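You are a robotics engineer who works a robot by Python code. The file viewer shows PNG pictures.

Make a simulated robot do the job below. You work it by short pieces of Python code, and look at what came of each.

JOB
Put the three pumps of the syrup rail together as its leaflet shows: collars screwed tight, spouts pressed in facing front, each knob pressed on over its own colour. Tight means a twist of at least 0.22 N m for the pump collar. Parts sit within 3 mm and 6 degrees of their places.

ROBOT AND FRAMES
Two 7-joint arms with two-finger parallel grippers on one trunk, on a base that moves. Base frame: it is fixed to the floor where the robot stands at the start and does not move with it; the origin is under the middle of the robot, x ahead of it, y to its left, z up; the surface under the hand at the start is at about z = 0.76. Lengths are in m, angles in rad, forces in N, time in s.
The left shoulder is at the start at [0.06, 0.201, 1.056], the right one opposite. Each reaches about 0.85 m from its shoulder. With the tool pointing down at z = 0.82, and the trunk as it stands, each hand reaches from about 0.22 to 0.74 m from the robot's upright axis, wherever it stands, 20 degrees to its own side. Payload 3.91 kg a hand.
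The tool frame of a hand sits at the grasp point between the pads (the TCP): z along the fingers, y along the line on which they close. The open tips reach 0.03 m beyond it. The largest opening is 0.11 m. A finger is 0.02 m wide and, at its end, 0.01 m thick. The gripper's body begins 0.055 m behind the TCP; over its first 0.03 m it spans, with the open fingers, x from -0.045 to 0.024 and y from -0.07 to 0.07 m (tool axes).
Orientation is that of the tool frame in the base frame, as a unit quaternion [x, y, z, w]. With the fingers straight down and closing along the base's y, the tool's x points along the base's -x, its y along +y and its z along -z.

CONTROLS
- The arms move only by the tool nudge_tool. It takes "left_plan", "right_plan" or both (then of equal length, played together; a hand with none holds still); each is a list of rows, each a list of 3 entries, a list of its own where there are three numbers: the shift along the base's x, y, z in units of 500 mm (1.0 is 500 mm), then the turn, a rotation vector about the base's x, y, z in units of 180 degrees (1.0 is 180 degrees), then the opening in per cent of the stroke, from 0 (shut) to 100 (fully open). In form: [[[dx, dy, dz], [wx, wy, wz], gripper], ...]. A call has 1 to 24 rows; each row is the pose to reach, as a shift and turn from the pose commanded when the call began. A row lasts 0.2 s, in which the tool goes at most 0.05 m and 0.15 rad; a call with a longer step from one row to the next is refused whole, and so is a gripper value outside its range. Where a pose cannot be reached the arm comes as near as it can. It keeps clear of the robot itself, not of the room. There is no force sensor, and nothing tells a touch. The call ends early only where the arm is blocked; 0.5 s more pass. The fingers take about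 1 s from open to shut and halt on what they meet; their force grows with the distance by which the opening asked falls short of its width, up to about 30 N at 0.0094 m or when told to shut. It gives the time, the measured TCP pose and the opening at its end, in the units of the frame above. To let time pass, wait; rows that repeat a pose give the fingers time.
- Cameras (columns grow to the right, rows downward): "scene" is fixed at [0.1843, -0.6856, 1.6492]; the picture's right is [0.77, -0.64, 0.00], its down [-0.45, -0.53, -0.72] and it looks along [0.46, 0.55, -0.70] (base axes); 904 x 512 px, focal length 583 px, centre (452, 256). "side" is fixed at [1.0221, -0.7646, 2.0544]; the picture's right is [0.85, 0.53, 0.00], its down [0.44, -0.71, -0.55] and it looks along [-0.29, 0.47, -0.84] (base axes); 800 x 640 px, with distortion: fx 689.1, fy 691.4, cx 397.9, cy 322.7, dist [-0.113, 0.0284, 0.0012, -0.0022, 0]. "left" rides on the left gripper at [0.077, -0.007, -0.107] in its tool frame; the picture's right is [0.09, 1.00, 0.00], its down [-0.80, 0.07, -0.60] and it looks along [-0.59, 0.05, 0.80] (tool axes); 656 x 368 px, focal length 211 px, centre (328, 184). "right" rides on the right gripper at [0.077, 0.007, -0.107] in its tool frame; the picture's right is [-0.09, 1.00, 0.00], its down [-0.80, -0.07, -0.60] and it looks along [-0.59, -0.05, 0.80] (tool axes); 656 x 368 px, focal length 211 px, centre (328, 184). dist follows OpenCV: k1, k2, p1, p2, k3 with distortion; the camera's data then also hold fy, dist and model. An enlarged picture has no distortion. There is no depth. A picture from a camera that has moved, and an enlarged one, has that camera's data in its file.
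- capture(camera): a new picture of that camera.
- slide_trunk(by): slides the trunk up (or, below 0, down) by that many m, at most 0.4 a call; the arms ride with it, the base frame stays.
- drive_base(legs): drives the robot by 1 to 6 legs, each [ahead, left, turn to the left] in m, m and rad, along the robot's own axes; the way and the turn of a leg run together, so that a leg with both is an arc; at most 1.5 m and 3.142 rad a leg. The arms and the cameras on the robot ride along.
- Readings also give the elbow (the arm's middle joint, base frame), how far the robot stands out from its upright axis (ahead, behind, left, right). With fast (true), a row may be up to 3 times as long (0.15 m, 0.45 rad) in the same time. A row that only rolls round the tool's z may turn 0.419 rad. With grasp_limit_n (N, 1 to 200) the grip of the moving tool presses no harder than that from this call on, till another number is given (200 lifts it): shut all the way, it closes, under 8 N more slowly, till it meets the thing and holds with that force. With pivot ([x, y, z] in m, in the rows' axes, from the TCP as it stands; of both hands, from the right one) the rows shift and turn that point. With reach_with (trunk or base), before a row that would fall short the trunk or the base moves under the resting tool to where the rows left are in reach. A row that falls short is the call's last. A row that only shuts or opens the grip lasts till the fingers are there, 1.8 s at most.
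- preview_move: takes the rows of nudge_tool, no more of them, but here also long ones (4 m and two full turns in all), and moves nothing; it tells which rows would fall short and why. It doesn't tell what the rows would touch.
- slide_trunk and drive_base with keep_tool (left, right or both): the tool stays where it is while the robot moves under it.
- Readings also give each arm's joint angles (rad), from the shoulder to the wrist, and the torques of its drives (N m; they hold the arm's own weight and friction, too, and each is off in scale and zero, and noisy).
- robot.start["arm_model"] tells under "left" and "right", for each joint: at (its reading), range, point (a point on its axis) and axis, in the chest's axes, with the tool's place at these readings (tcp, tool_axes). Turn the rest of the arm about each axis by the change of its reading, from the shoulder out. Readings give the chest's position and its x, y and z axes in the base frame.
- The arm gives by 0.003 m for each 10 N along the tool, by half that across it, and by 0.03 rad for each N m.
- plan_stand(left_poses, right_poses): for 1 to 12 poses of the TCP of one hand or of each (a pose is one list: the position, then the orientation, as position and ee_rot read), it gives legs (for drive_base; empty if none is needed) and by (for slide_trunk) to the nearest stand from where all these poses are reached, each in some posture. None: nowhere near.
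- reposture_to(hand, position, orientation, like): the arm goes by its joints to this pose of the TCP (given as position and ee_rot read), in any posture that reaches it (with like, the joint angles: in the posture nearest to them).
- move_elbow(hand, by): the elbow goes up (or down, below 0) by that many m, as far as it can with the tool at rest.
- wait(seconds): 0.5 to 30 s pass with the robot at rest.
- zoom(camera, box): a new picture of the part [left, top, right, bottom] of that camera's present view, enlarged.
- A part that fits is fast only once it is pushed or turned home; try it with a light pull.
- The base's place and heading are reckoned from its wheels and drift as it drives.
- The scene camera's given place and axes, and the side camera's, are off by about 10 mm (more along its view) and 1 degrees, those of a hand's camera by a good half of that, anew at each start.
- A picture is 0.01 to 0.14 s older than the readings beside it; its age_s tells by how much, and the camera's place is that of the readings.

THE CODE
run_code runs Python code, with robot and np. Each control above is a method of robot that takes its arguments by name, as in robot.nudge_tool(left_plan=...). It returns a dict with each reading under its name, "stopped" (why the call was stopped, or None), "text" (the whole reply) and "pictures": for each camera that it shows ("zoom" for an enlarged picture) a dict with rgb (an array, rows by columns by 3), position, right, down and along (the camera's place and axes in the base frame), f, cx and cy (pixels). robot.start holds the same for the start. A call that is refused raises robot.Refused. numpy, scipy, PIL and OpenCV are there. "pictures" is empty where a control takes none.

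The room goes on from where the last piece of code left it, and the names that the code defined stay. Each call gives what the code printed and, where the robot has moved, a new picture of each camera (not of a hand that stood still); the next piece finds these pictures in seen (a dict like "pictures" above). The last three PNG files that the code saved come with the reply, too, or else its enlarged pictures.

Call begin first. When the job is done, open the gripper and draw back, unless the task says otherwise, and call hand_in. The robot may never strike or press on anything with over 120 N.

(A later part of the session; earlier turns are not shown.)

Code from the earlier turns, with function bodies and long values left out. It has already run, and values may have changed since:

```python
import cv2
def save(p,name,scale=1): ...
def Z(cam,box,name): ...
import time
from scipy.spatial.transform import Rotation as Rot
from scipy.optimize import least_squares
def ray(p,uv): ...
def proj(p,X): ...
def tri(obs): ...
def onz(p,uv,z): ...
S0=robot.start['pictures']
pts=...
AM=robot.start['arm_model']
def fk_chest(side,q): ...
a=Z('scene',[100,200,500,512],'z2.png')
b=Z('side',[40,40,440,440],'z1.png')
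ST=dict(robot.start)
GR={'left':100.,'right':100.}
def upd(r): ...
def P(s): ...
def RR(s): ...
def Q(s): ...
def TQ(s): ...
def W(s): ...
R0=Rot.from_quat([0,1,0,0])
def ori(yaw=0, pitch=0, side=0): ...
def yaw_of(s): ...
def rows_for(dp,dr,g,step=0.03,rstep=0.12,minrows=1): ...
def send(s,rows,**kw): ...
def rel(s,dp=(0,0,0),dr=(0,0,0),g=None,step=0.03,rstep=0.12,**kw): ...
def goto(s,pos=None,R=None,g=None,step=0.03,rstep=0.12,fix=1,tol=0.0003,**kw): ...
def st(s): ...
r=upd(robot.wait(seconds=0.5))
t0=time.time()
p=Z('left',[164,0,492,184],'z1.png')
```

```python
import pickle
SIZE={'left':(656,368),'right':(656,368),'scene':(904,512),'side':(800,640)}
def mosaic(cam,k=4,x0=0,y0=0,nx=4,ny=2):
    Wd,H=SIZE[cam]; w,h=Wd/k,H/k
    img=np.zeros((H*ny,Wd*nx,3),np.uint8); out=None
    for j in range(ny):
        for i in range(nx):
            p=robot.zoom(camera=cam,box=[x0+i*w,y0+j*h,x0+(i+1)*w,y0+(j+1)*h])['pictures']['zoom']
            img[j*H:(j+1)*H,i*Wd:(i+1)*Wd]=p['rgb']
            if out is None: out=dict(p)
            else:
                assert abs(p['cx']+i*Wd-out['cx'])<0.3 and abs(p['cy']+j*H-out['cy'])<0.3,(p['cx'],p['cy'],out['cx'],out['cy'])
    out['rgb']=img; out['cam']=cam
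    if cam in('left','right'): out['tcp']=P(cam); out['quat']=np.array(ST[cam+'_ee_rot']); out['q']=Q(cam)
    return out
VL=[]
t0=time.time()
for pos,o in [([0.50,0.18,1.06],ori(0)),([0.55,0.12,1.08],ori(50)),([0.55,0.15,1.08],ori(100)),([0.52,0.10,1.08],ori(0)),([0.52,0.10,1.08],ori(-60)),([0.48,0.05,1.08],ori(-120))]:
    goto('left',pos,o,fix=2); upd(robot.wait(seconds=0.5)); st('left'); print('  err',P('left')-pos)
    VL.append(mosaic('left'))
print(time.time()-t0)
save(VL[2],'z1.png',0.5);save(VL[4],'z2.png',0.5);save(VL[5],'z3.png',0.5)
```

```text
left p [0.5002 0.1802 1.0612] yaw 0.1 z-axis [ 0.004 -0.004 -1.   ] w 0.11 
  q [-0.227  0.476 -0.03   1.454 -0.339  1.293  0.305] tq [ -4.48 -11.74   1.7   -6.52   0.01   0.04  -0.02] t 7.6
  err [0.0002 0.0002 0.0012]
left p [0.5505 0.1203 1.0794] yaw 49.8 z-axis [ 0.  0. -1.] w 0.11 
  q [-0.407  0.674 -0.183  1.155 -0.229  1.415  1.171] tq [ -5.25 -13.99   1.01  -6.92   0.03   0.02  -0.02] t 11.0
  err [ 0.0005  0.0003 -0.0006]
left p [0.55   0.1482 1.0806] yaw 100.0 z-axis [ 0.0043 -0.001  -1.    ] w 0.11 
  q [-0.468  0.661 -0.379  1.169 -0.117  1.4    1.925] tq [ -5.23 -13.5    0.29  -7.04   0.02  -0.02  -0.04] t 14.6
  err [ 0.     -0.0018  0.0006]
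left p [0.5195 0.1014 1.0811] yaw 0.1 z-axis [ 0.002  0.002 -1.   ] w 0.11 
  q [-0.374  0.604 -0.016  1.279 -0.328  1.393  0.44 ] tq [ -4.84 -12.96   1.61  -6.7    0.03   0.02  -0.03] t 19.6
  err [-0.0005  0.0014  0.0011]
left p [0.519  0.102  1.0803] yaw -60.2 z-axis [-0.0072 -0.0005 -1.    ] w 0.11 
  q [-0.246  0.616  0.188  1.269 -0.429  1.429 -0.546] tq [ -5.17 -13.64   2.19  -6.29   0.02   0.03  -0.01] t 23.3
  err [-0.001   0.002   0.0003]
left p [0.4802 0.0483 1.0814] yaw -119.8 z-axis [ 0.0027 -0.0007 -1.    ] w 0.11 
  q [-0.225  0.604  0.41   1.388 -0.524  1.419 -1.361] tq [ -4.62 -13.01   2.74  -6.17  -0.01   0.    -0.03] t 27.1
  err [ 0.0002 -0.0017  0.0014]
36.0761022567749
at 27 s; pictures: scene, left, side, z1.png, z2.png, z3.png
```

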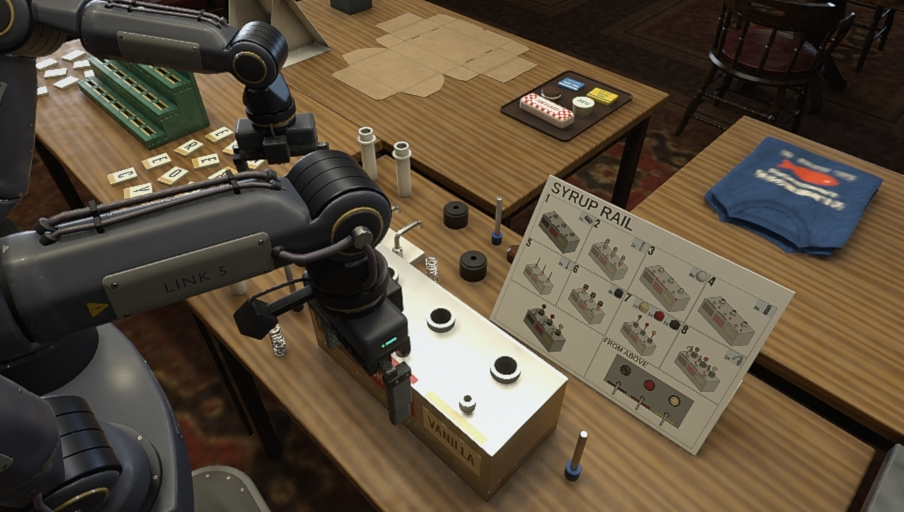

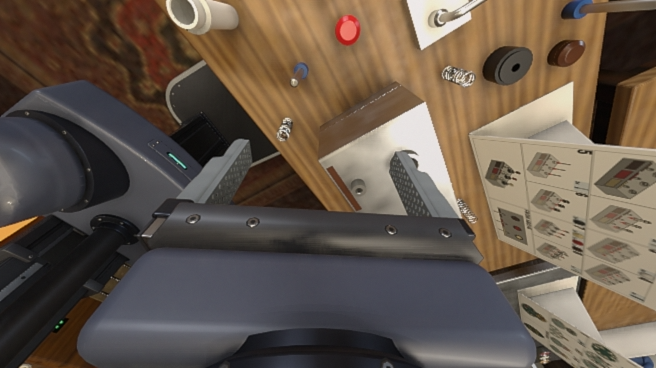

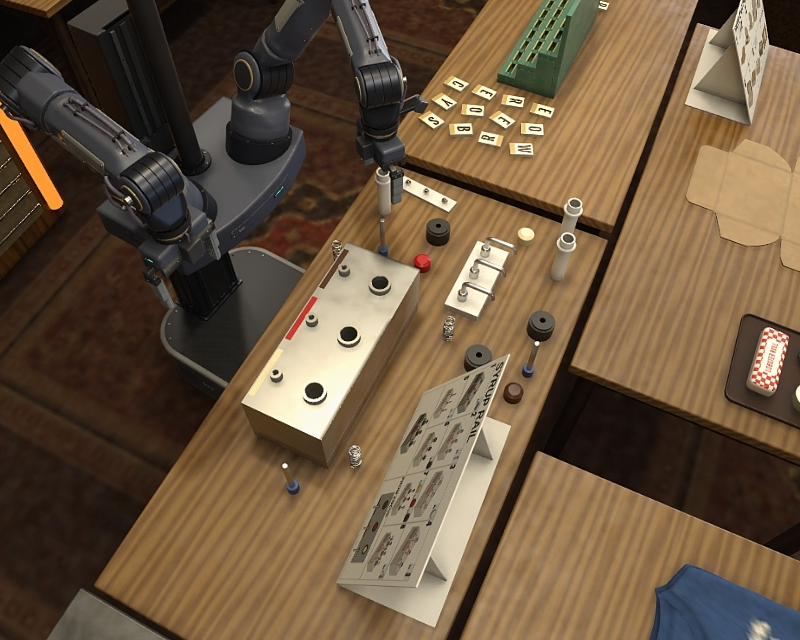

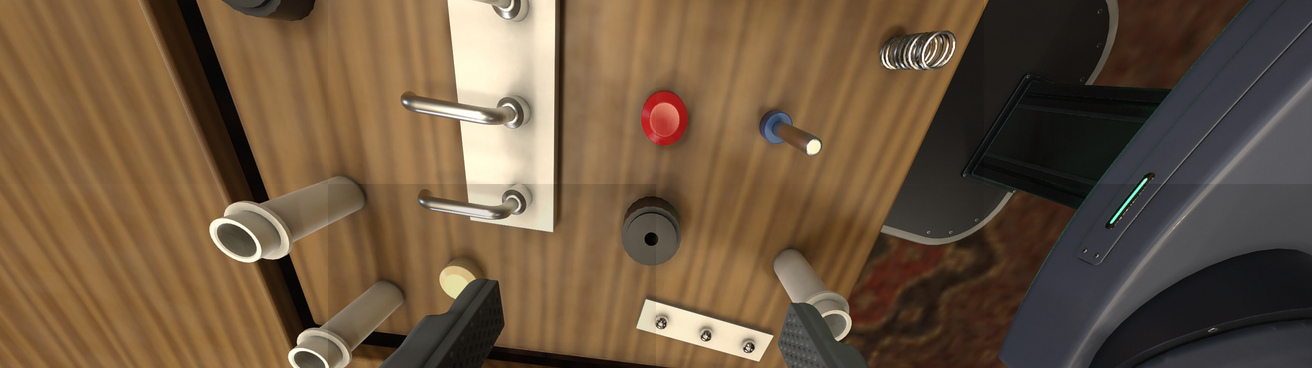

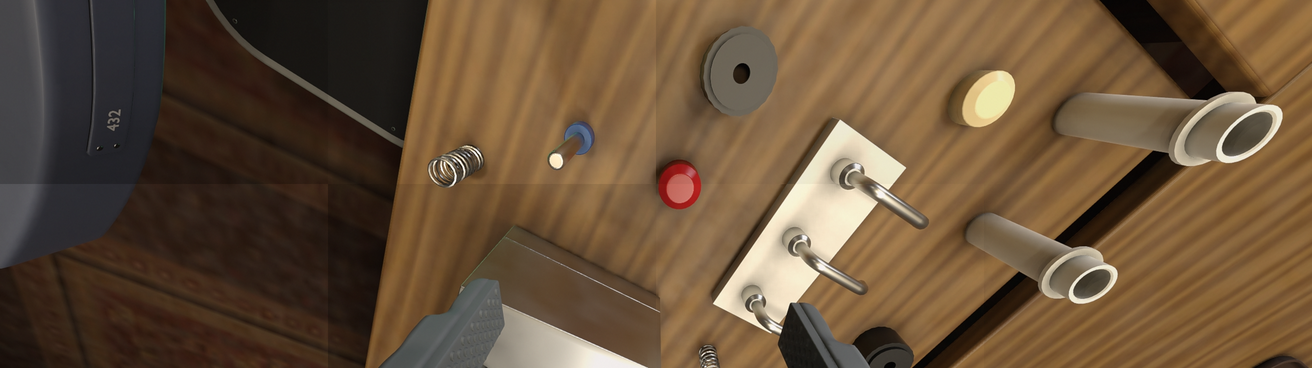

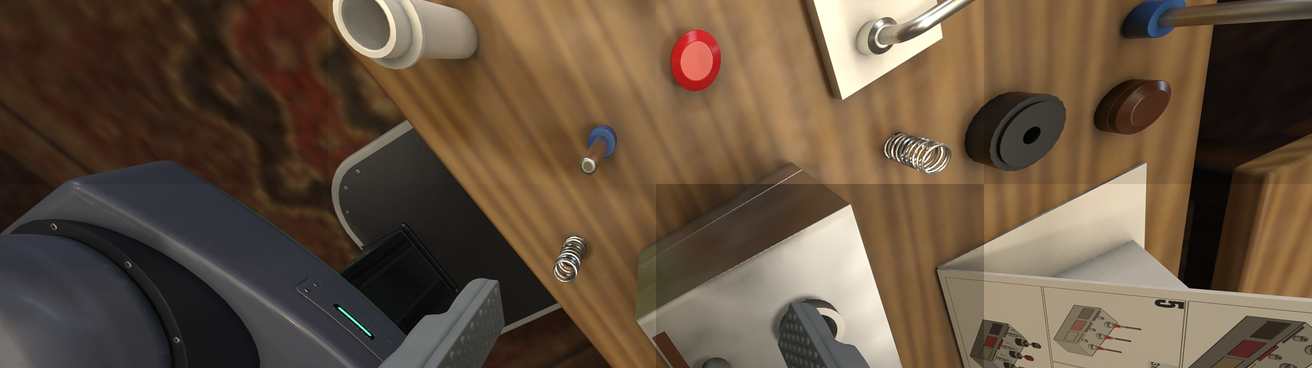

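```python
for pos,o in [([0.55,-0.06,1.06],ori(-60)),([0.58,-0.05,1.06],ori(0)),([0.52,0.10,1.08],ori(0,25)),([0.58,0.20,1.02],ori(0,-15)),([0.55,0.15,1.05],ori(0,0,22)),([0.55,0.10,1.05],ori(0,0,-22)),([0.55,0.2,0.98],ori(0))]:
    goto('left',pos,o,fix=0); upd(robot.wait(seconds=0.5)); print('  err',P('left')-pos,(RR('left')*o.inv()).as_rotvec())
    VL.append(mosaic('left'))
goto('left',[0.42,0.36,1.10],ori(0),fix=0)
VR=[]
for pos,o in [([0.52,-0.30,1.08],ori(0)),([0.56,-0.22,1.08],ori(60)),([0.54,-0.12,1.08],ori(110)),([0.54,-0.12,1.08],ori(10)),([0.55,-0.22,1.08],ori(-60)),([0.52,-0.28,1.08],ori(-120)),([0.52,-0.2,1.08],ori(-20,0,20)),([0.52,-0.2,1.08],ori(0,25)),([0.56,-0.2,1.05],ori(0,-12,-20)),([0.54,0.0,1.05],ori(45)),([0.58,-0.21,1.02],ori(0))]:
    goto('right',pos,o,fix=0); upd(robot.wait(seconds=0.5)); print('  err',P('right')-pos,(RR('right')*o.inv()).as_rotvec())
    VR.append(mosaic('right'))
save(VL[7],'z1.png',0.5);save(VR[1],'z2.png',0.5);save(VR[-1],'z3.png',0.5)
```

```text
err [-0.0012  0.0019 -0.0023] [-0.0007  0.0027 -0.0028]
  err [ 0.0003 -0.0012  0.0021] [ 0.002 -0.002 -0.002]
  err [-0.0004  0.001   0.0003] [-0.0024  0.0031  0.0015]
  err [ 0.0005  0.0002 -0.0012] [ 0.0037 -0.0012 -0.0025]
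  err [-0.0014  0.     -0.0007] [ 0.0002 -0.0004  0.002 ]
  err [0.0017 0.0001 0.0016] [-0.0026 -0.0059  0.0011]
  err [-0.0006 -0.0001 -0.0018] [0.002 0.004 0.004]
  err [-0.0003  0.0018  0.0001] [ 0.    -0.006 -0.002]
  err [-0.0011 -0.0012 -0.0005] [0.     0.     0.0028]
  err [0.0016 0.0014 0.0003] [-0.0028 -0.0005 -0.0009]
  err [-0.0008 -0.0008 -0.0005] [-0.0005  0.006   0.0037]
  err [-0.0006 -0.0003  0.0009] [-0.0117 -0.0002 -0.0018]
  err [-0.0002 -0.0002  0.0008] [ 0.0003 -0.0045 -0.0044]
  err [-0.0004 -0.001  -0.0024] [ 0.0039 -0.0024 -0.0004]
  err [ 0.0004 -0.0014  0.0031] [-0.0052  0.0007  0.005 ]
  err [ 0.0008  0.0014 -0.0004] [ 0.0005  0.0031 -0.007 ]
  err [-0.0016  0.0009 -0.0011] [ 0.0041 -0.0048 -0.0014]
  err [ 0.0017 -0.0016 -0.0006] [0.    0.002 0.002]
at 78 s; pictures: scene, right, left, side, z1.png, z2.png, z3.png
```

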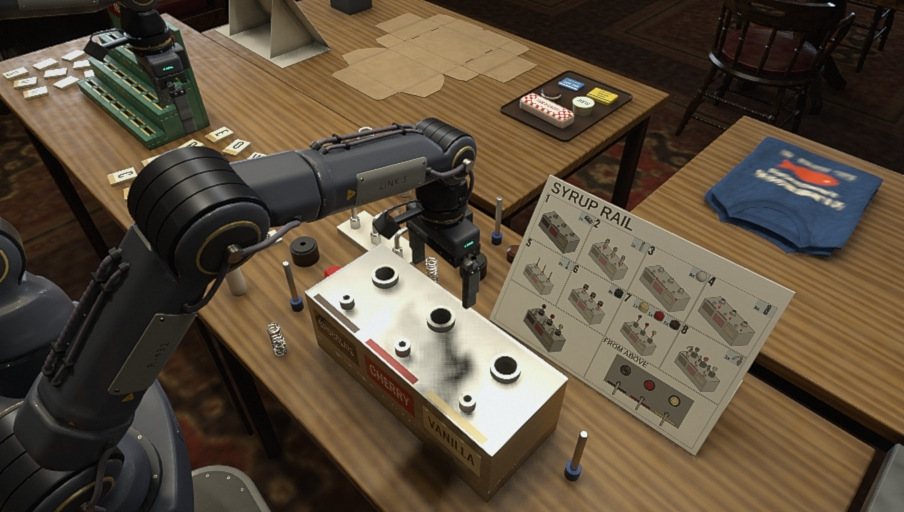

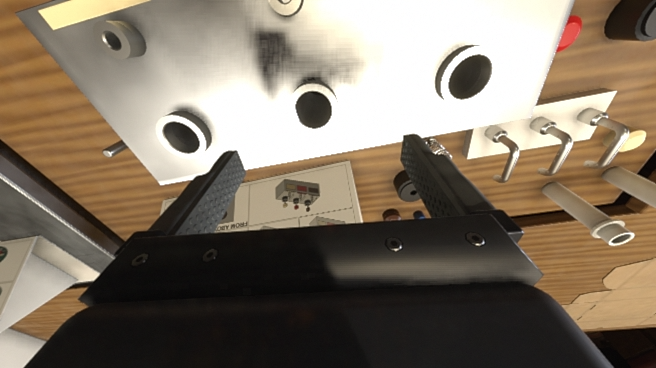

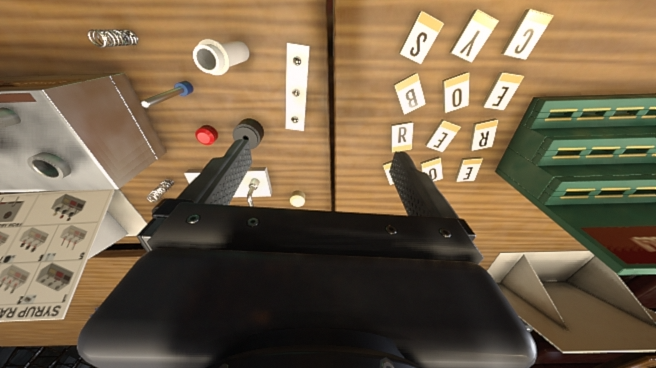

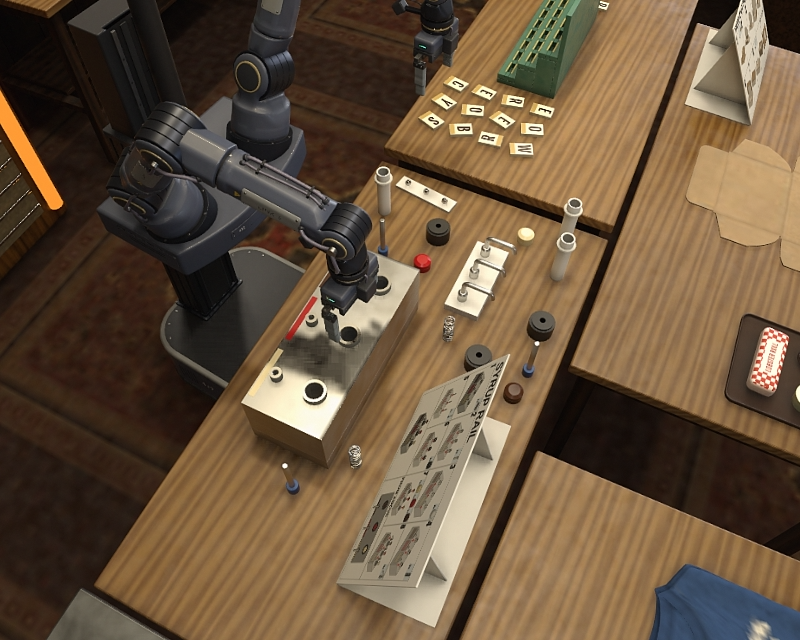

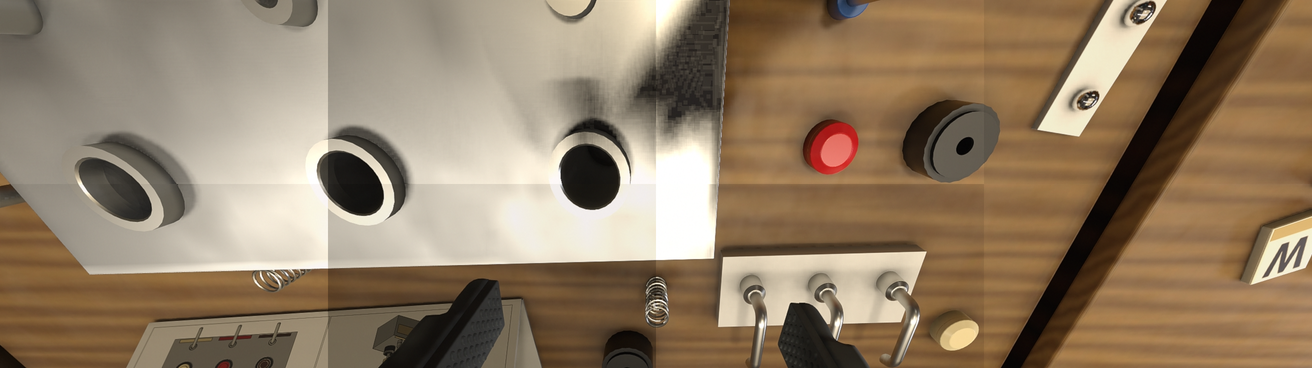

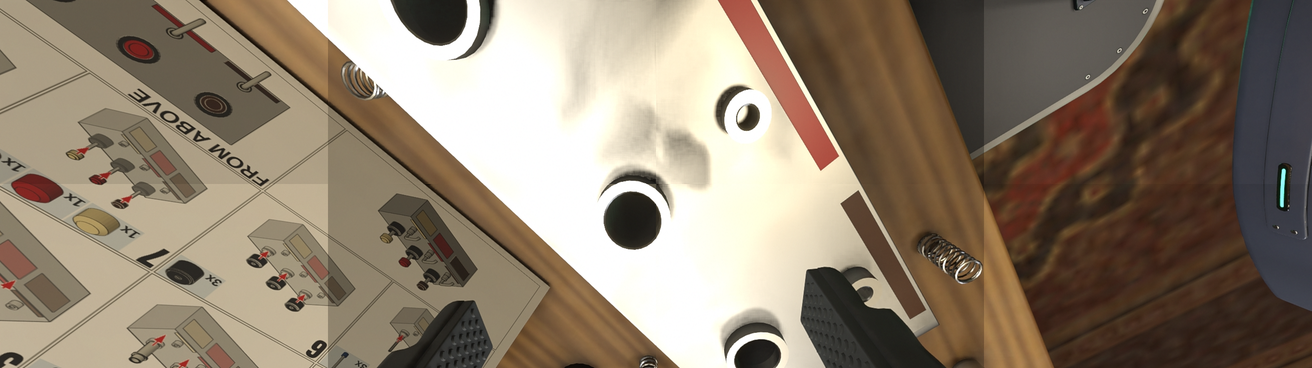

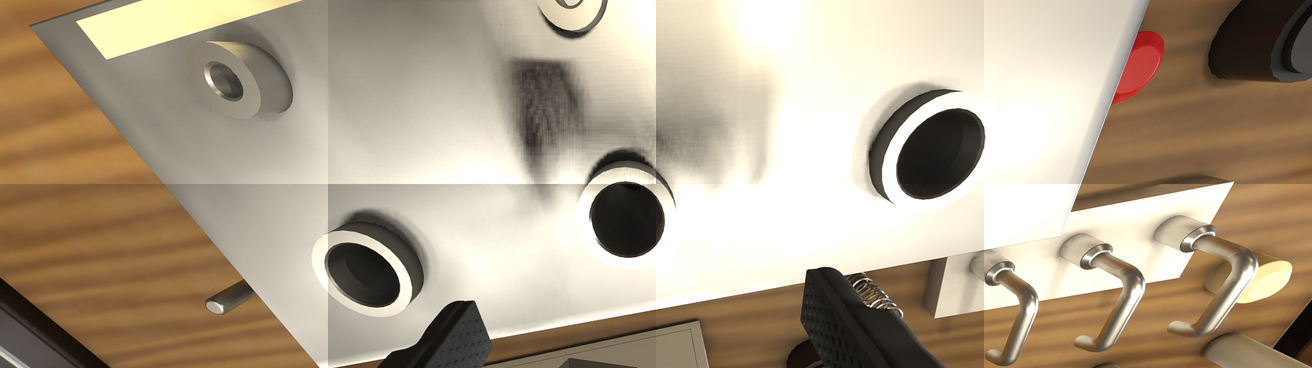

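```python
goto('right',[0.30,-0.08,1.16],ori(0),fix=0)
MS=mosaic('scene',k=4,x0=190,y0=112,nx=2,ny=3)
MD=mosaic('side',k=4,x0=220,y0=150,nx=2,ny=3)
from scipy import ndimage as ndi
def rectify(p,C,half,res,axes=None):
    n=int(round(2*half/res))+1
    g=np.linspace(-half,half,n)
    U,V=np.meshgrid(g,g)
    e1,e2=(np.array([0,-1.,0]),np.array([-1.,0,0])) if axes is None else axes
    X=np.array(C)+U[...,None]*e1+V[...,None]*e2
    uv=proj(p,X.reshape(-1,3)).reshape(n,n,2)-0.5
    z=(X-p['position'])@p['along']
    H,Wd=p['rgb'].shape[:2]
    ok=(uv[...,0]>0)&(uv[...,0]<Wd-1)&(uv[...,1]>0)&(uv[...,1]<H-1)&(z>0)
    im=cv2.remap(p['rgb'],uv[...,0].astype(np.float32),uv[...,1].astype(np.float32),cv2.INTER_CUBIC,borderMode=cv2.BORDER_REPLICATE)
    return im,ok,g,e1,e2
def fit_circle(p,C,r,search=0.008,pol=1,rtol=0.0012,res=None,band=0.0008,arc=None,axes=None,fixr=False):
    # pol=+1: brighter outside, -1: darker outside, 0: any
    res=res or max(0.00008,r/90)
    half=r+search+0.003
    im,ok,g,e1,e2=rectify(p,C,half,res,axes); res=g[1]-g[0]
    if not ok[len(g)//2,len(g)//2]: return None
    mmpp=np.linalg.norm(np.array(C)-p['position'])/p['f']
    sg=max(1.0,0.6*mmpp/res)
    f=np.sqrt(im.astype(np.float32)+4)
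    gx=np.stack([ndi.gaussian_filter(f[...,c],sg,order=(0,1)) for c in range(3)],-1)
    gy=np.stack([ndi.gaussian_filter(f[...,c],sg,order=(1,0)) for c in range(3)],-1)
    gx=gx.mean(-1)*ok; gy=gy.mean(-1)*ok
    th=np.linspace(0,2*np.pi,120,endpoint=False)
    if arc is not None:
        d=np.cos(th)[:,None]*e1+np.sin(th)[:,None]*e2
        th=th[arc(d)]
    c,s=np.cos(th),np.sin(th)
    mag=np.hypot(gx,gy); k=np.percentile(mag,90)+1e-6
    nx,ny=gx/(mag+k),gy/(mag+k)
    n=len(g); m=int(search/res); c0=n//2; best=(-1e9,)
    for rr in (np.arange(r-rtol,r+rtol+1e-9,max(res,rtol/4)) if rtol>0 else [r]):
        acc=np.zeros((2*m+1,2*m+1),np.float32)
        for cc,ss in zip(c[::2],s[::2]):
            ix=c0+int(round(cc*rr/res)); iy=c0+int(round(ss*rr/res))
            v=nx[iy-m:iy+m+1,ix-m:ix+m+1]*cc+ny[iy-m:iy+m+1,ix-m:ix+m+1]*ss
            acc+=(np.abs(v) if pol==0 else pol*v)
        j=np.unravel_index(acc.argmax(),acc.shape)
        if acc[j]>best[0]: best=(acc[j],c0+j[1]-m,c0+j[0]-m,rr/res)
    x,y,R=best[1:]
    for it in range(3):
        b=max(band/res,2*sg)*(1 if it==0 else 0.7)
        ts=np.linspace(-b,b,31)
        px=x+(R+ts[None])*c[:,None]; py=y+(R+ts[None])*s[:,None]
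        v=ndi.map_coordinates(gx,[py,px],order=1)*c[:,None]+ndi.map_coordinates(gy,[py,px],order=1)*s[:,None]
        v=np.abs(v) if pol==0 else pol*v
        j=v.argmax(1); good=(j>0)&(j<30)&(v.max(1)>0.2*np.percentile(v.max(1),75))
        jj=np.clip(j,1,29); i=np.arange(len(th)); den=v[i,jj-1]-2*v[i,jj]+v[i,jj+1]
        t=ts[jj]+np.where(den<0,0.5*(v[i,jj-1]-v[i,jj+1])/np.where(den<0,den,-1),0)*(ts[1]-ts[0])
        ex=(x+(R+t)*c)[good]; ey=(y+(R+t)*s)[good]
        if good.sum()<12: return None
        fs=max(0.25*mmpp,0.00006)/res
        if fixr:
            o=least_squares(lambda a:np.hypot(ex-a[0],ey-a[1])-r/res,[x,y],loss='cauchy',f_scale=fs); x,y=o.x; R=r/res
        else:
            o=least_squares(lambda a:np.hypot(ex-a[0],ey-a[1])-a[2],[x,y,R],loss='cauchy',f_scale=fs); x,y,R=o.x
    inl=np.abs(o.fun)<2.5*fs
    X=np.array(C)+(x-c0)*res*e1+(y-c0)*res*e2
    vis=im.copy()
    for a,b_,i_ in zip(ex,ey,inl): cv2.circle(vis,(int(round(a)),int(round(b_))),1,(0,255,0) if i_ else (255,0,0),-1)
    return dict(X=X,r=R*res,q=inl.sum()/len(th),uv=proj(p,X),vis=vis,mmpp=mmpp)
def montage(ims,labels=None,cols=8,size=160):
    rows=int(np.ceil(len(ims)/cols)); M=np.zeros((rows*size,cols*size,3),np.uint8)
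    for i,im in enumerate(ims):
        t=cv2.resize(im,(size,size),interpolation=cv2.INTER_AREA)
        if labels: cv2.putText(t,labels[i],(2,12),cv2.FONT_HERSHEY_SIMPLEX,0.4,(0,255,255),1)
        M[i//cols*size:(i//cols+1)*size,i%cols*size:(i%cols+1)*size]=t
    return M
LM={'hole1':([0.547,-0.0709,0.922],0.0155,1),'hole2':([0.5608,-0.2075,0.922],0.0155,1),'hole3':([0.5761,-0.343,0.921],0.0155,1),
'sock1':([0.4633,-0.0784,0.925],0.0115,0),'sock2':([0.4786,-0.213,0.924],0.0115,0),'sock3':([0.4935,-0.3503,0.923],0.0115,0),
'barA':([0.3697,0.2166,0.902],0.012,1),'barB':([0.7918,0.36,0.903],0.012,1),'barC':([0.8211,0.2546,0.904],0.012,1),
'colA':([0.5232,0.2133,0.804],0.005,1),'colB':([0.8527,0.1027,0.8035],0.005,1),'colC':([0.7735,-0.0463,0.802],0.005,1),
'red':([0.5392,0.1172,0.791],0.011,-1),'yel':([0.7091,0.3226,0.790],0.011,-1),'brown':([0.872,-0.0703,0.788],0.011,0),
'plA':([0.4398,0.1021,0.883],0.004,-1),'plB':([0.8772,-0.0109,0.884],0.004,-1),'plC':([0.6043,-0.48,0.88],0.004,-1)}
ims=[];lab=[]
for nm,p in(('sc',MS),('sd',MD)):
    for k,(C,r,pol) in LM.items():
        f=fit_circle(p,C,r,pol=pol,search=0.007)
        if f: ims.append(f['vis']); lab.append('%s %s %.1f %.2f'%(nm,k,f['r']*1e3,f['q']))
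save(montage(ims,lab),'z1.png')
```

```text
Traceback (most recent call last):
  File "code11", line 4, in <module>
    MD=mosaic('side',k=4,x0=220,y0=150,nx=2,ny=3)
  File "code9", line 13, in mosaic
    assert abs(p['cx']+i*Wd-out['cx'])<0.3 and abs(p['cy']+j*H-out['cy'])<0.3,(p['cx'],p['cy'],out['cx'],out['cy'])
           ^^^^^^^^^^^^^^^^^^^^^^^^^^^^^^^^^^^^^^^^^^^^^^^^^^^^^^^^^^^^^^^^^^
AssertionError: (-86.5, 688.1, 711.5, 689.7)
at 81 s; pictures: scene, right, side, 284_zoom.png, 285_zoom.png, 286_zoom.png
```

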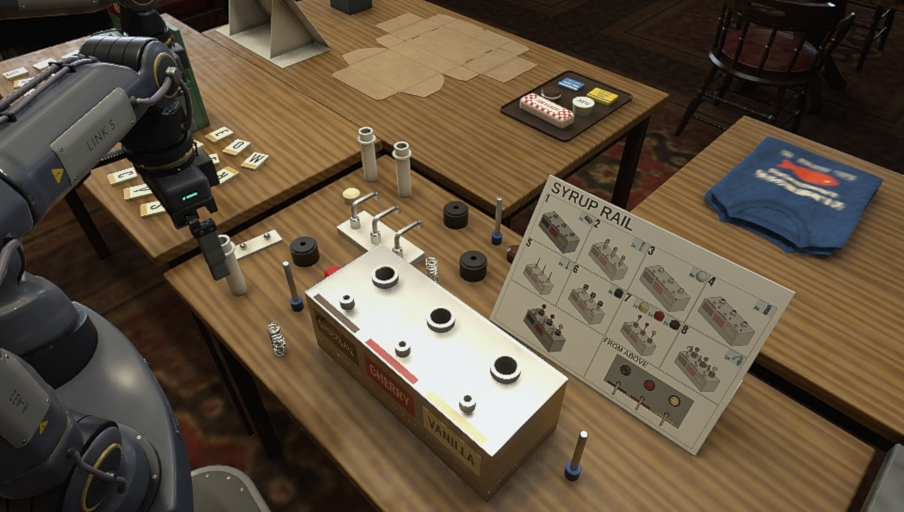

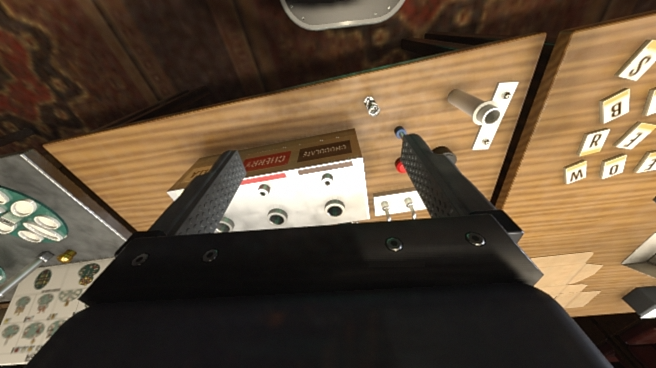

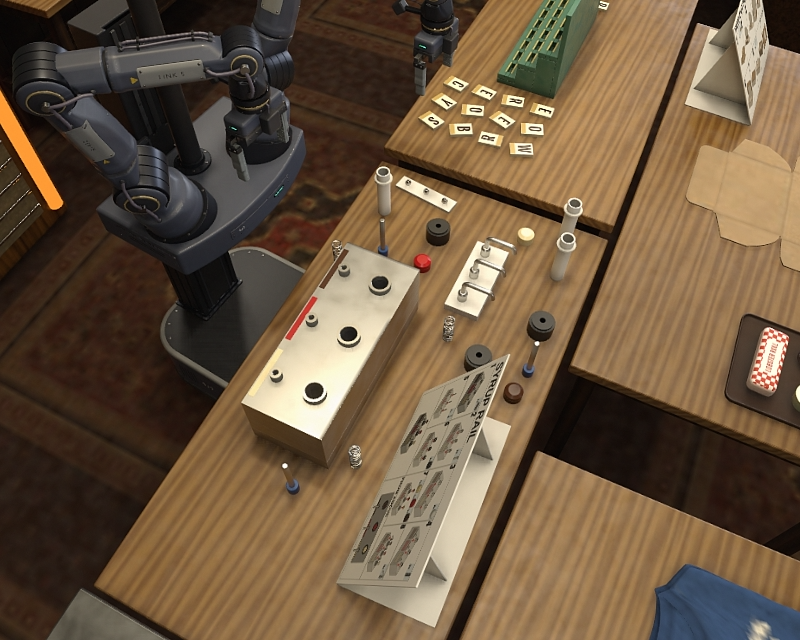

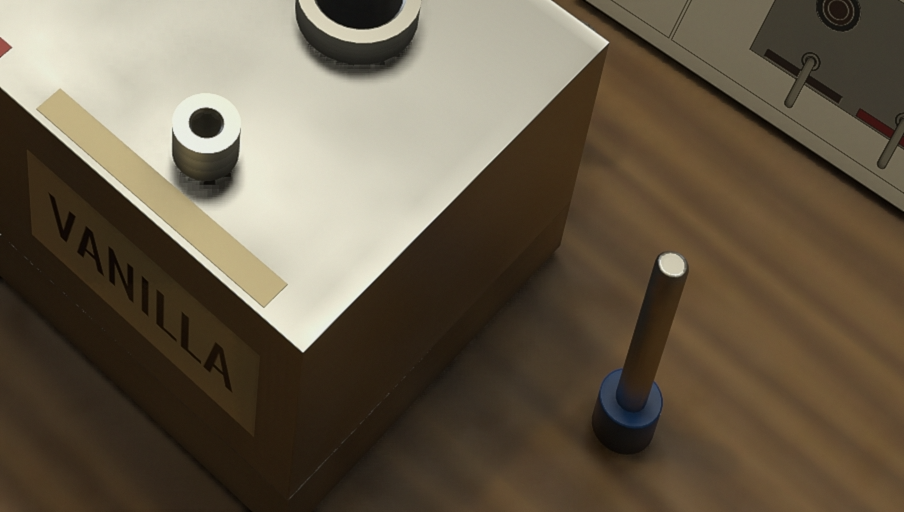

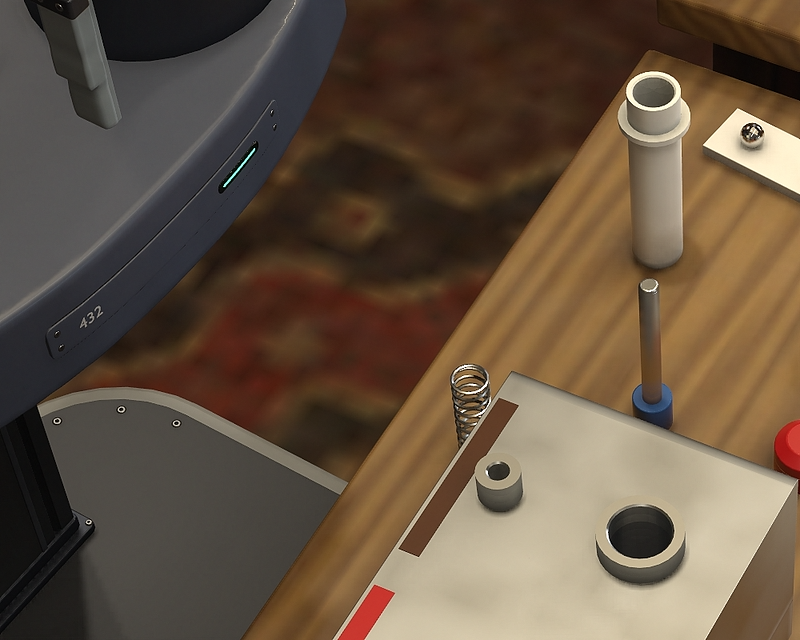

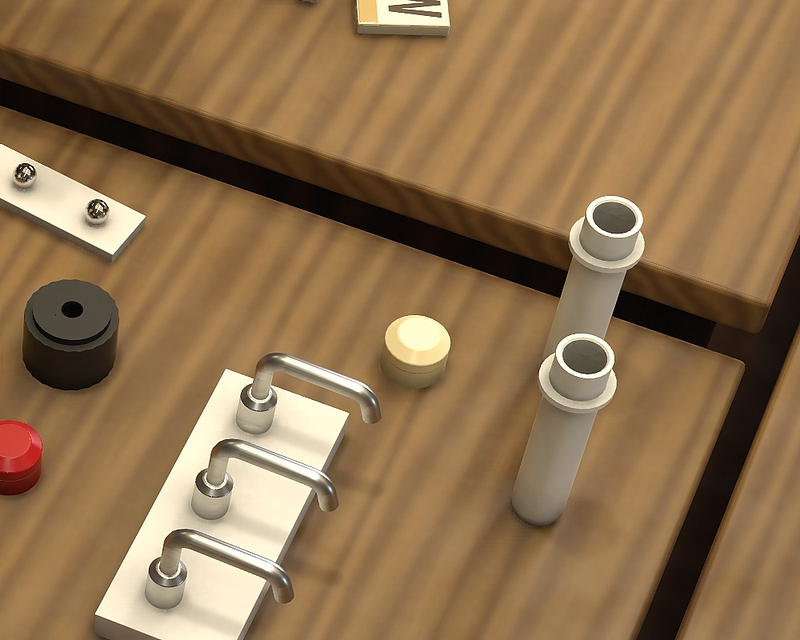

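```python
from scipy import ndimage as ndi
def rectify(p,C,half,res,axes=None):
    n=int(round(2*half/res))+1
    g=np.linspace(-half,half,n)
    U,V=np.meshgrid(g,g)
    e1,e2=(np.array([0,-1.,0]),np.array([-1.,0,0])) if axes is None else axes
    X=np.array(C)+U[...,None]*e1+V[...,None]*e2
    uv=proj(p,X.reshape(-1,3)).reshape(n,n,2)-0.5
    z=(X-p['position'])@p['along']
    H,Wd=p['rgb'].shape[:2]
    ok=(uv[...,0]>0)&(uv[...,0]<Wd-1)&(uv[...,1]>0)&(uv[...,1]<H-1)&(z>0)
    im=cv2.remap(np.ascontiguousarray(p['rgb']),uv[...,0].astype(np.float32),uv[...,1].astype(np.float32),cv2.INTER_CUBIC,borderMode=cv2.BORDER_REPLICATE)
    return im,ok,g,e1,e2
def fit_circle(p,C,r,search=0.008,pol=1,rtol=0.0012,res=None,band=0.0008,arc=None,axes=None,fixr=False):
    # pol=+1: brighter outside, -1: darker outside, 0: any
    res=res or max(0.00008,r/90)
    half=r+rtol+search+0.002
    im,ok,g,e1,e2=rectify(p,C,half,res,axes); res=g[1]-g[0]
    if not ok[len(g)//2,len(g)//2]: return None
    mmpp=np.linalg.norm(np.array(C)-p['position'])/p['f']
    sg=max(1.0,0.6*mmpp/res)
    f=np.sqrt(im.astype(np.float32)+4).mean(-1)
    gx=ndi.gaussian_filter(f,sg,order=(0,1))*ok; gy=ndi.gaussian_filter(f,sg,order=(1,0))*ok
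    th=np.linspace(0,2*np.pi,120,endpoint=False)
    if arc is not None:
        d=np.cos(th)[:,None]*e1+np.sin(th)[:,None]*e2
        th=th[arc(d)]
    c,s=np.cos(th),np.sin(th)
    mag=np.hypot(gx,gy); k=np.percentile(mag,90)+1e-6
    nx,ny=gx/(mag+k),gy/(mag+k)
    n=len(g); m=int(search/res); c0=n//2; gc=g[c0]; best=(-1e9,)
    for rr in (np.arange(r-rtol,r+rtol+1e-9,max(res,rtol/4)) if rtol>0 else [r]):
        acc=np.zeros((2*m+1,2*m+1),np.float32)
        for cc,ss in zip(c[::2],s[::2]):
            ix=c0+int(round(cc*rr/res)); iy=c0+int(round(ss*rr/res))
            v=nx[iy-m:iy+m+1,ix-m:ix+m+1]*cc+ny[iy-m:iy+m+1,ix-m:ix+m+1]*ss
            acc+=(np.abs(v) if pol==0 else pol*v)
        j=np.unravel_index(acc.argmax(),acc.shape)
        if acc[j]>best[0]: best=(acc[j],c0+j[1]-m,c0+j[0]-m,rr/res)
    x,y,R=best[1:]
    for it in range(3):
        b=max(band/res,2*sg)*(1 if it==0 else 0.7)
        ts=np.linspace(-b,b,31)
        px=x+(R+ts[None])*c[:,None]; py=y+(R+ts[None])*s[:,None]
        v=ndi.map_coordinates(gx,[py,px],order=1)*c[:,None]+ndi.map_coordinates(gy,[py,px],order=1)*s[:,None]
        v=np.abs(v) if pol==0 else pol*v
        j=v.argmax(1); good=(j>0)&(j<30)&(v.max(1)>0.2*np.percentile(v.max(1),75))
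        jj=np.clip(j,1,29); i=np.arange(len(th)); den=v[i,jj-1]-2*v[i,jj]+v[i,jj+1]
        t=ts[jj]+np.where(den<0,0.5*(v[i,jj-1]-v[i,jj+1])/np.where(den<0,den,-1),0)*(ts[1]-ts[0])
        ex=(x+(R+t)*c)[good]; ey=(y+(R+t)*s)[good]
        if good.sum()<12: return None
        fs=max(0.25*mmpp,0.00006)/res
        if fixr:
            o=least_squares(lambda a:np.hypot(ex-a[0],ey-a[1])-r/res,[x,y],loss='cauchy',f_scale=fs); x,y=o.x; R=r/res
        else:
            o=least_squares(lambda a:np.hypot(ex-a[0],ey-a[1])-a[2],[x,y,R],loss='cauchy',f_scale=fs); x,y,R=o.x
    inl=np.abs(o.fun)<2.5*fs
    X=np.array(C)+(g[0]+x*res)*e1+(g[0]+y*res)*e2
    vis=im.copy()
    for a,b_,i_ in zip(ex,ey,inl): cv2.circle(vis,(int(round(a)),int(round(b_))),1,(0,255,0) if i_ else (255,0,0),-1)
    return dict(X=X,r=R*res,q=inl.sum()/len(th),uv=proj(p,X),vis=vis,mmpp=mmpp)
def montage(ims,labels=None,cols=8,size=160):
    cols=min(cols,len(ims))
    rows=int(np.ceil(len(ims)/cols)); M=np.zeros((rows*size,cols*size,3),np.uint8)
    for i,im in enumerate(ims):
        t=cv2.resize(im,(size,size),interpolation=cv2.INTER_AREA)
        if labels: cv2.putText(t,labels[i],(2,12),cv2.FONT_HERSHEY_SIMPLEX,0.4,(0,255,255),1)
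        M[i//cols*size:(i//cols+1)*size,i%cols*size:(i%cols+1)*size]=t
    return M
def rawlook(cam,uv,k=6):
    Wd,H=SIZE[cam]; w,h=Wd/k,H/k
    u=min(max(uv[0],w/2),Wd-w/2); v=min(max(uv[1],h/2),H-h/2)
    p=dict(robot.zoom(camera=cam,box=[u-w/2,v-h/2,u+w/2,v+h/2])['pictures']['zoom']); p['cam']=cam
    if cam in('left','right'): p['tcp']=P(cam); p['quat']=np.array(ST[cam+'_ee_rot']); p['q']=Q(cam)
    return p
LM={'hole1':([0.547,-0.0709,0.922],0.0155,1),'hole2':([0.5608,-0.2075,0.922],0.0155,1),'hole3':([0.5761,-0.343,0.921],0.0155,1),
'sock1':([0.4633,-0.0784,0.925],0.0115,0),'sock2':([0.4786,-0.213,0.924],0.0115,0),'sock3':([0.4935,-0.3503,0.923],0.0115,0),
'barA':([0.3697,0.2166,0.902],0.012,1),'barB':([0.7918,0.36,0.903],0.012,1),'barC':([0.8211,0.2546,0.904],0.012,1),
'colA':([0.5232,0.2133,0.804],0.005,1),'colB':([0.8527,0.1027,0.8035],0.005,1),'colC':([0.7735,-0.0463,0.802],0.005,1),
'red':([0.5392,0.1172,0.791],0.011,-1),'yel':([0.7091,0.3226,0.790],0.011,-1),'brown':([0.872,-0.0703,0.788],0.011,0),
'plA':([0.4398,0.1021,0.883],0.004,-1),'plB':([0.8772,-0.0109,0.884],0.004,-1),'plC':([0.6043,-0.48,0.88],0.004,-1)}
FX={}
ims=[];lab=[]
for cam in('scene','side'):
    for k,(C,r,pol) in LM.items():
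        p=rawlook(cam,proj(S0[cam],C)); FX[cam,k]=p
        f=fit_circle(p,C,r,pol=pol,search=0.007)
        if f: ims.append(f['vis']); lab.append('%s %s %.1f %.2f'%(cam[:2],k,f['r']*1e3,f['q']))
save(montage(ims,lab),'z1.png')
```

```text
at 81 s; pictures: z1.png
```

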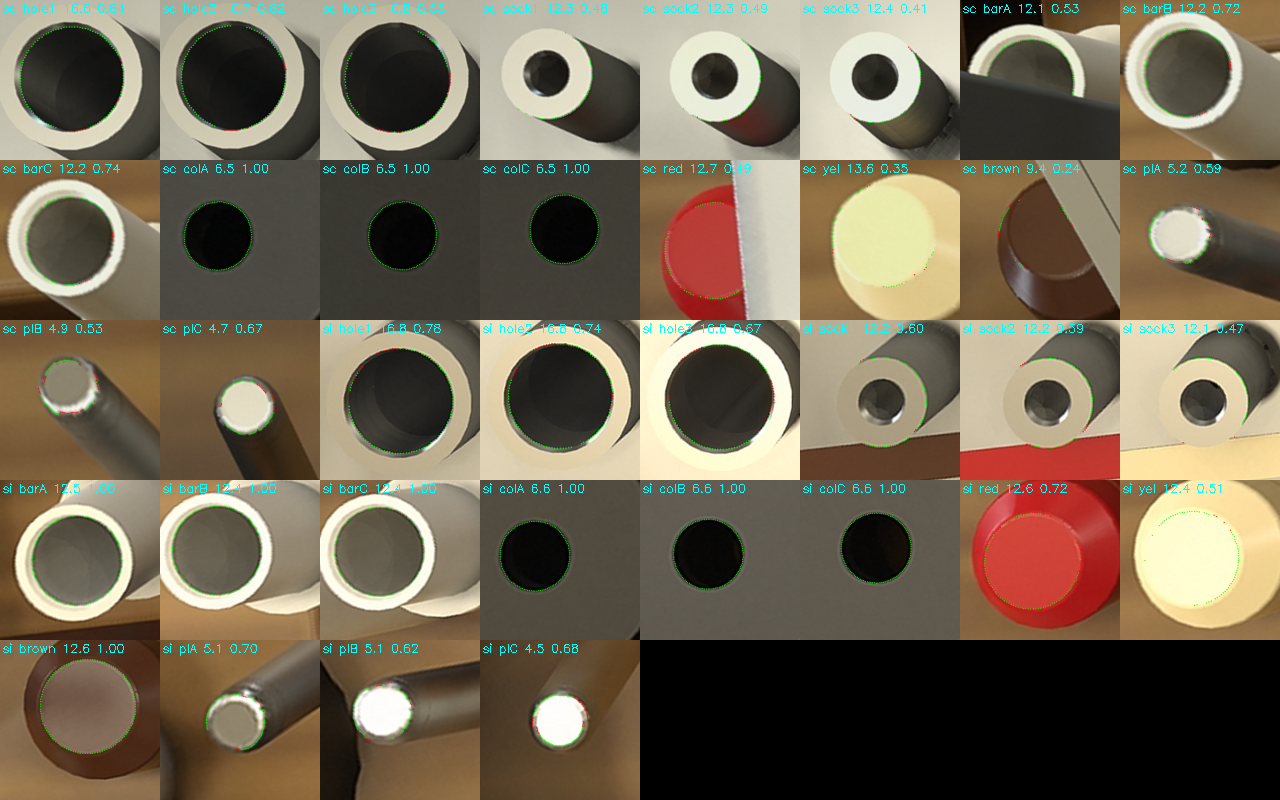

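```python
LM={'hole1':([0.547,-0.0709,0.922],0.0168,1),'hole2':([0.5608,-0.2075,0.922],0.0168,1),'hole3':([0.5761,-0.343,0.921],0.0168,1),
'sock1':([0.4633,-0.0784,0.925],0.0063,1),'sock2':([0.4786,-0.213,0.924],0.0063,1),'sock3':([0.4935,-0.3503,0.923],0.0063,1),
'barA':([0.3697,0.2166,0.902],0.0125,1),'barB':([0.7918,0.36,0.903],0.0125,1),'barC':([0.8211,0.2546,0.904],0.0125,1),
'colA':([0.5232,0.2133,0.804],0.0066,1),'colB':([0.8527,0.1027,0.8035],0.0066,1),'colC':([0.7735,-0.0463,0.802],0.0066,1),
'red':([0.5392,0.1172,0.791],0.0126,-1),'yel':([0.7091,0.3226,0.790],0.0126,-1),'brown':([0.872,-0.0703,0.788],0.0126,-1),
'plA':([0.4398,0.1021,0.883],0.0048,-1),'plB':([0.8772,-0.0109,0.884],0.0048,-1),'plC':([0.6043,-0.48,0.88],0.0048,-1)}
CAL={c:np.zeros(6) for c in SIZE}
def corr(p,c=None,extra=None):
    c=CAL[p['cam']] if c is None else c
    A=np.stack([p['right'],p['down'],p['along']],1)
    u,_,vt=np.linalg.svd(A); A=u@vt
    pos=p['position']+A@c[:3]; A=A@Rot.from_rotvec(c[3:]).as_matrix()
    if extra is not None:
        E=Rot.from_rotvec(extra[3:]).as_matrix(); t=p['tcp']
        pos=t+E@(pos-t)+extra[:3]; A=E@A
    o=dict(p); o['position']=pos; o['right'],o['down'],o['along']=A.T
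    return o
VIEWS=VL+VR
def collect(search,rtol,qmin,extras=None):
    obs=[]
    for i,p in enumerate(VIEWS):
        pc=corr(p,extra=None if extras is None else extras[i])
        for k,(C,r,pol) in LM.items():
            d=np.array(C)-pc['position']
            if -d[2]/np.linalg.norm(d)<0.6: continue
            f=fit_circle(pc,C,r,pol=pol,search=search,rtol=rtol)
            if f and f['q']>qmin and abs(f['r']-r)<0.0012: obs.append((i,k,f['uv'],f))
    for (cam,k),p in FX.items():
        C,r,pol=LM[k]; f=fit_circle(corr(p),C,r,pol=pol,search=search,rtol=rtol)
        if f and f['q']>qmin and abs(f['r']-r)<0.0012: obs.append(((cam,k),k,f['uv'],f))
    return obs
def BA(obs,sp=0.0005,sr=0.002,so=0.00025):
    names=list(LM); cams=list(SIZE); nv=len(VIEWS)
    x0=np.concatenate([np.concatenate([CAL[c] for c in cams]),np.concatenate([LM[k][0] for k in names]),np.zeros(6*nv)])
    from scipy.sparse import lil_matrix
    def un(x): return dict(zip(cams,x[:24].reshape(4,6))),dict(zip(names,x[24:24+3*len(names)].reshape(-1,3))),x[24+3*len(names):].reshape(-1,6)
    def res(x,raw=False):
        c,X,E=un(x); out=[]; cache={}
        for i,k,uv,f in obs:
            if i not in cache:
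                cache[i]=corr(VIEWS[i],c[VIEWS[i]['cam']],E[i]) if isinstance(i,int) else corr(FX[i],c[i[0]])
            out.append((proj(cache[i],X[k])-uv)*f['mmpp'])
        out=np.array(out)
        if raw: return out
        e=out/so; n=np.linalg.norm(e,axis=1,keepdims=True)+1e-9
        e=e/n*np.sqrt(2*2.25*np.log1p(n**2/(2*2.25)))
        return np.concatenate([e.ravel(),(E/np.array([sp]*3+[sr]*3)).ravel(),x[:24]/np.tile([.015]*3+[.03]*3,4),(x[24:24+3*len(names)]-x0[24:24+3*len(names)])/0.02])
    n=len(x0); m=len(res(x0)); Sp=lil_matrix((m,n),dtype=int)
    for j,(i,k,uv,f) in enumerate(obs):
        ci=cams.index(VIEWS[i]['cam'] if isinstance(i,int) else i[0]); Sp[2*j:2*j+2,6*ci:6*ci+6]=1
        a=24+3*names.index(k); Sp[2*j:2*j+2,a:a+3]=1
        if isinstance(i,int): a=24+3*len(names)+6*i; Sp[2*j:2*j+2,a:a+6]=1
    b=2*len(obs)
    for j in range(6*nv): Sp[b+j,24+3*len(names)+j]=1
    for j in range(24+3*len(names)): Sp[b+6*nv+j,j]=1
    from scipy.optimize._numdiff import approx_derivative,group_columns
    grp=group_columns(Sp)
    jac=lambda x: approx_derivative(res,x,method='2-point',abs_step=1e-7,sparsity=(Sp,grp)).toarray()
    o=least_squares(res,x0,jac=jac,x_scale=0.001,max_nfev=40)
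    c,X,E=un(o.x); cov=np.linalg.inv(o.jac.T@o.jac)
    return c,X,E,res(o.x,True),np.sqrt(np.diag(cov))
t0=time.time()
obs=collect(0.011,0.0005,0.55); print(len(obs),time.time()-t0)
c,X,E,rs,sd=BA(obs,so=0.002)
CAL.update(c); LM={k:(X[k],)+LM[k][1:] for k in LM}
print(c); print(np.percentile(np.linalg.norm(rs,axis=1),[50,75,90,100]),time.time()-t0)
```

```text
55 45.54080319404602
{'left': array([ 0.0016,  0.0021, -0.0105,  0.0024,  0.0077,  0.0044]), 'right': array([ 0.0036, -0.0008,  0.0088, -0.0063, -0.0007,  0.013 ]), 'scene': array([ 0.0121,  0.0079,  0.0117,  0.0037,  0.0016, -0.01  ]), 'side': array([-0.0002, -0.0019,  0.0051, -0.0104,  0.0006,  0.0003])}
[0.0004 0.0006 0.0009 0.0424] 47.09681558609009
at 81 s; pictures: none, as the robot has not moved
```

```python
t0=time.time()
obs=collect(0.003,0.0003,0.55,E); print(len(obs),time.time()-t0)
c,X,E,rs,sd=BA(obs,so=0.0003)
CAL.update(c); LM={k:(X[k],)+LM[k][1:] for k in LM}
for i,k in enumerate(c): print(k,c[k],sd[6*i:6*i+6])
print(np.percentile(np.linalg.norm(rs,axis=1),[50,75,90,100]),time.time()-t0)
for i,k in enumerate(X):
    rr=[o[3]['r'] for o in obs if o[1]==k]
    print(k,X[k],sd[24+3*i:27+3*i],len(rr),np.round(np.median(rr)*1e3,2) if rr else None)
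print(E*1e3)
```

```text
154 10.795605897903442
left [ 0.0039  0.0039 -0.0101  0.0071  0.002   0.0046] [0.0003 0.0005 0.0006 0.0011 0.001  0.001 ]
right [ 0.0062  0.0006  0.01   -0.0035 -0.0046  0.0093] [0.0003 0.0005 0.0005 0.0011 0.0011 0.0011]
scene [ 0.0178  0.008   0.0143  0.0034 -0.0025 -0.0046] [0.0011 0.0012 0.0014 0.0011 0.0011 0.0011]
side [ 0.      0.0006  0.0033 -0.0093  0.0005  0.0033] [0.0021 0.0018 0.002  0.0012 0.0014 0.0011]
[0.0001 0.0002 0.0002 0.0007] 15.511422157287598
hole1 [ 0.5567 -0.0851  0.9228] [0.0002 0.0002 0.0006] 16 17.3
hole2 [ 0.5711 -0.2195  0.9224] [0.0002 0.0002 0.0007] 11 16.52
hole3 [ 0.5855 -0.3542  0.9225] [0.0004 0.0004 0.0007] 8 16.44
sock1 [ 0.4749 -0.0938  0.9271] [0.0002 0.0002 0.0006] 12 6.2
sock2 [ 0.4893 -0.2284  0.9274] [0.0002 0.0002 0.0007] 10 6.2
sock3 [ 0.5038 -0.3629  0.9276] [0.0003 0.0004 0.0007] 10 6.19
barA [0.3813 0.2027 0.8976] [0.0005 0.0005 0.001 ] 5 12.61
barB [0.8029 0.351  0.897 ] [0.0006 0.0007 0.0009] 4 12.21
barC [0.831  0.2471 0.897 ] [0.0006 0.0005 0.0008] 4 12.2
colA [0.5349 0.2019 0.8009] [0.0003 0.0003 0.0008] 15 6.45
colB [0.8615 0.0899 0.801 ] [0.0006 0.0005 0.0008] 6 6.37
colC [ 0.7836 -0.0596  0.801 ] [0.0004 0.0003 0.0008] 10 6.43
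red [0.5485 0.1053 0.7863] [0.0003 0.0003 0.0007] 17 12.56
yel [0.7181 0.3134 0.78  ] [0.0036 0.0127 0.015 ] 1 12.99
brown [ 0.8825 -0.0859  0.7859] [0.0006 0.0004 0.0008] 5 12.88
plA [0.4518 0.0867 0.8825] [0.0002 0.0002 0.0007] 11 4.77
plB [ 0.8856 -0.0219  0.8828] [0.0006 0.0004 0.0008] 4 5.12
plC [ 0.6121 -0.4901  0.8828] [0.0005 0.0006 0.0008] 5 4.64
[[ 0.1694  0.3521  0.2268  0.7877 -0.1771  0.1034]
 [-0.7251  0.1743 -0.2019  1.5199  1.4661  1.2188]
 [ 0.5191  0.2634 -0.2559  0.1705 -2.0927  0.3396]
 [ 0.2644  0.2383 -0.5069 -0.0743  0.0522 -0.6469]
 [-0.0391  0.0463  0.306   0.4473 -1.0101  0.629 ]
 [-0.0163 -0.2656  0.4817 -0.5961 -0.5947  0.5619]
 [ 0.3741 -0.0612 -0.168  -0.7112 -0.4567 -0.9942]
 [ 0.0815 -0.399   0.2314  1.4808  0.1734 -0.291 ]
 [-0.0888 -0.3625 -0.1848 -0.4424 -0.6191 -0.5563]
 [-0.0901  0.2967  0.4786 -1.5942  0.7394 -0.2777]
 [-0.306  -0.2624 -0.042  -1.1994  1.1628  0.4923]
 [-0.1949 -0.2696 -0.4444  0.0212  0.0978  0.0648]
 [ 0.1037 -0.2902  0.043  -0.8629 -0.2765 -0.0266]
 [-0.2178 -0.0089  0.223   0.3348  0.6682 -0.2819]
 [-0.3509 -0.0735 -0.0215 -0.0939  1.2424 -0.9635]
 [ 0.3165  0.3463  0.0631  0.55   -0.2246  1.0368]
 [-0.7472  0.4553  0.1022  0.378  -0.0897  0.4631]
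 [ 0.2147 -0.585   0.1408 -1.0809 -0.3366 -1.3595]
 [ 0.0742  0.5463  0.3481  0.9522 -0.517  -0.5784]
 [ 0.7191  0.0978 -0.2361 -1.8152 -0.2243  0.1713]
 [-0.5191 -0.1817 -0.0649 -0.258   0.9082 -0.9286]
 [-0.269  -0.5013 -0.6843 -1.6681 -0.6161  0.3156]
 [ 0.448   0.2776  0.2198  1.559  -0.6334 -0.3537]
 [ 0.2517  0.1904 -0.0348  2.2224  1.1867  2.5376]]
at 81 s; pictures: none, as the robot has not moved
```

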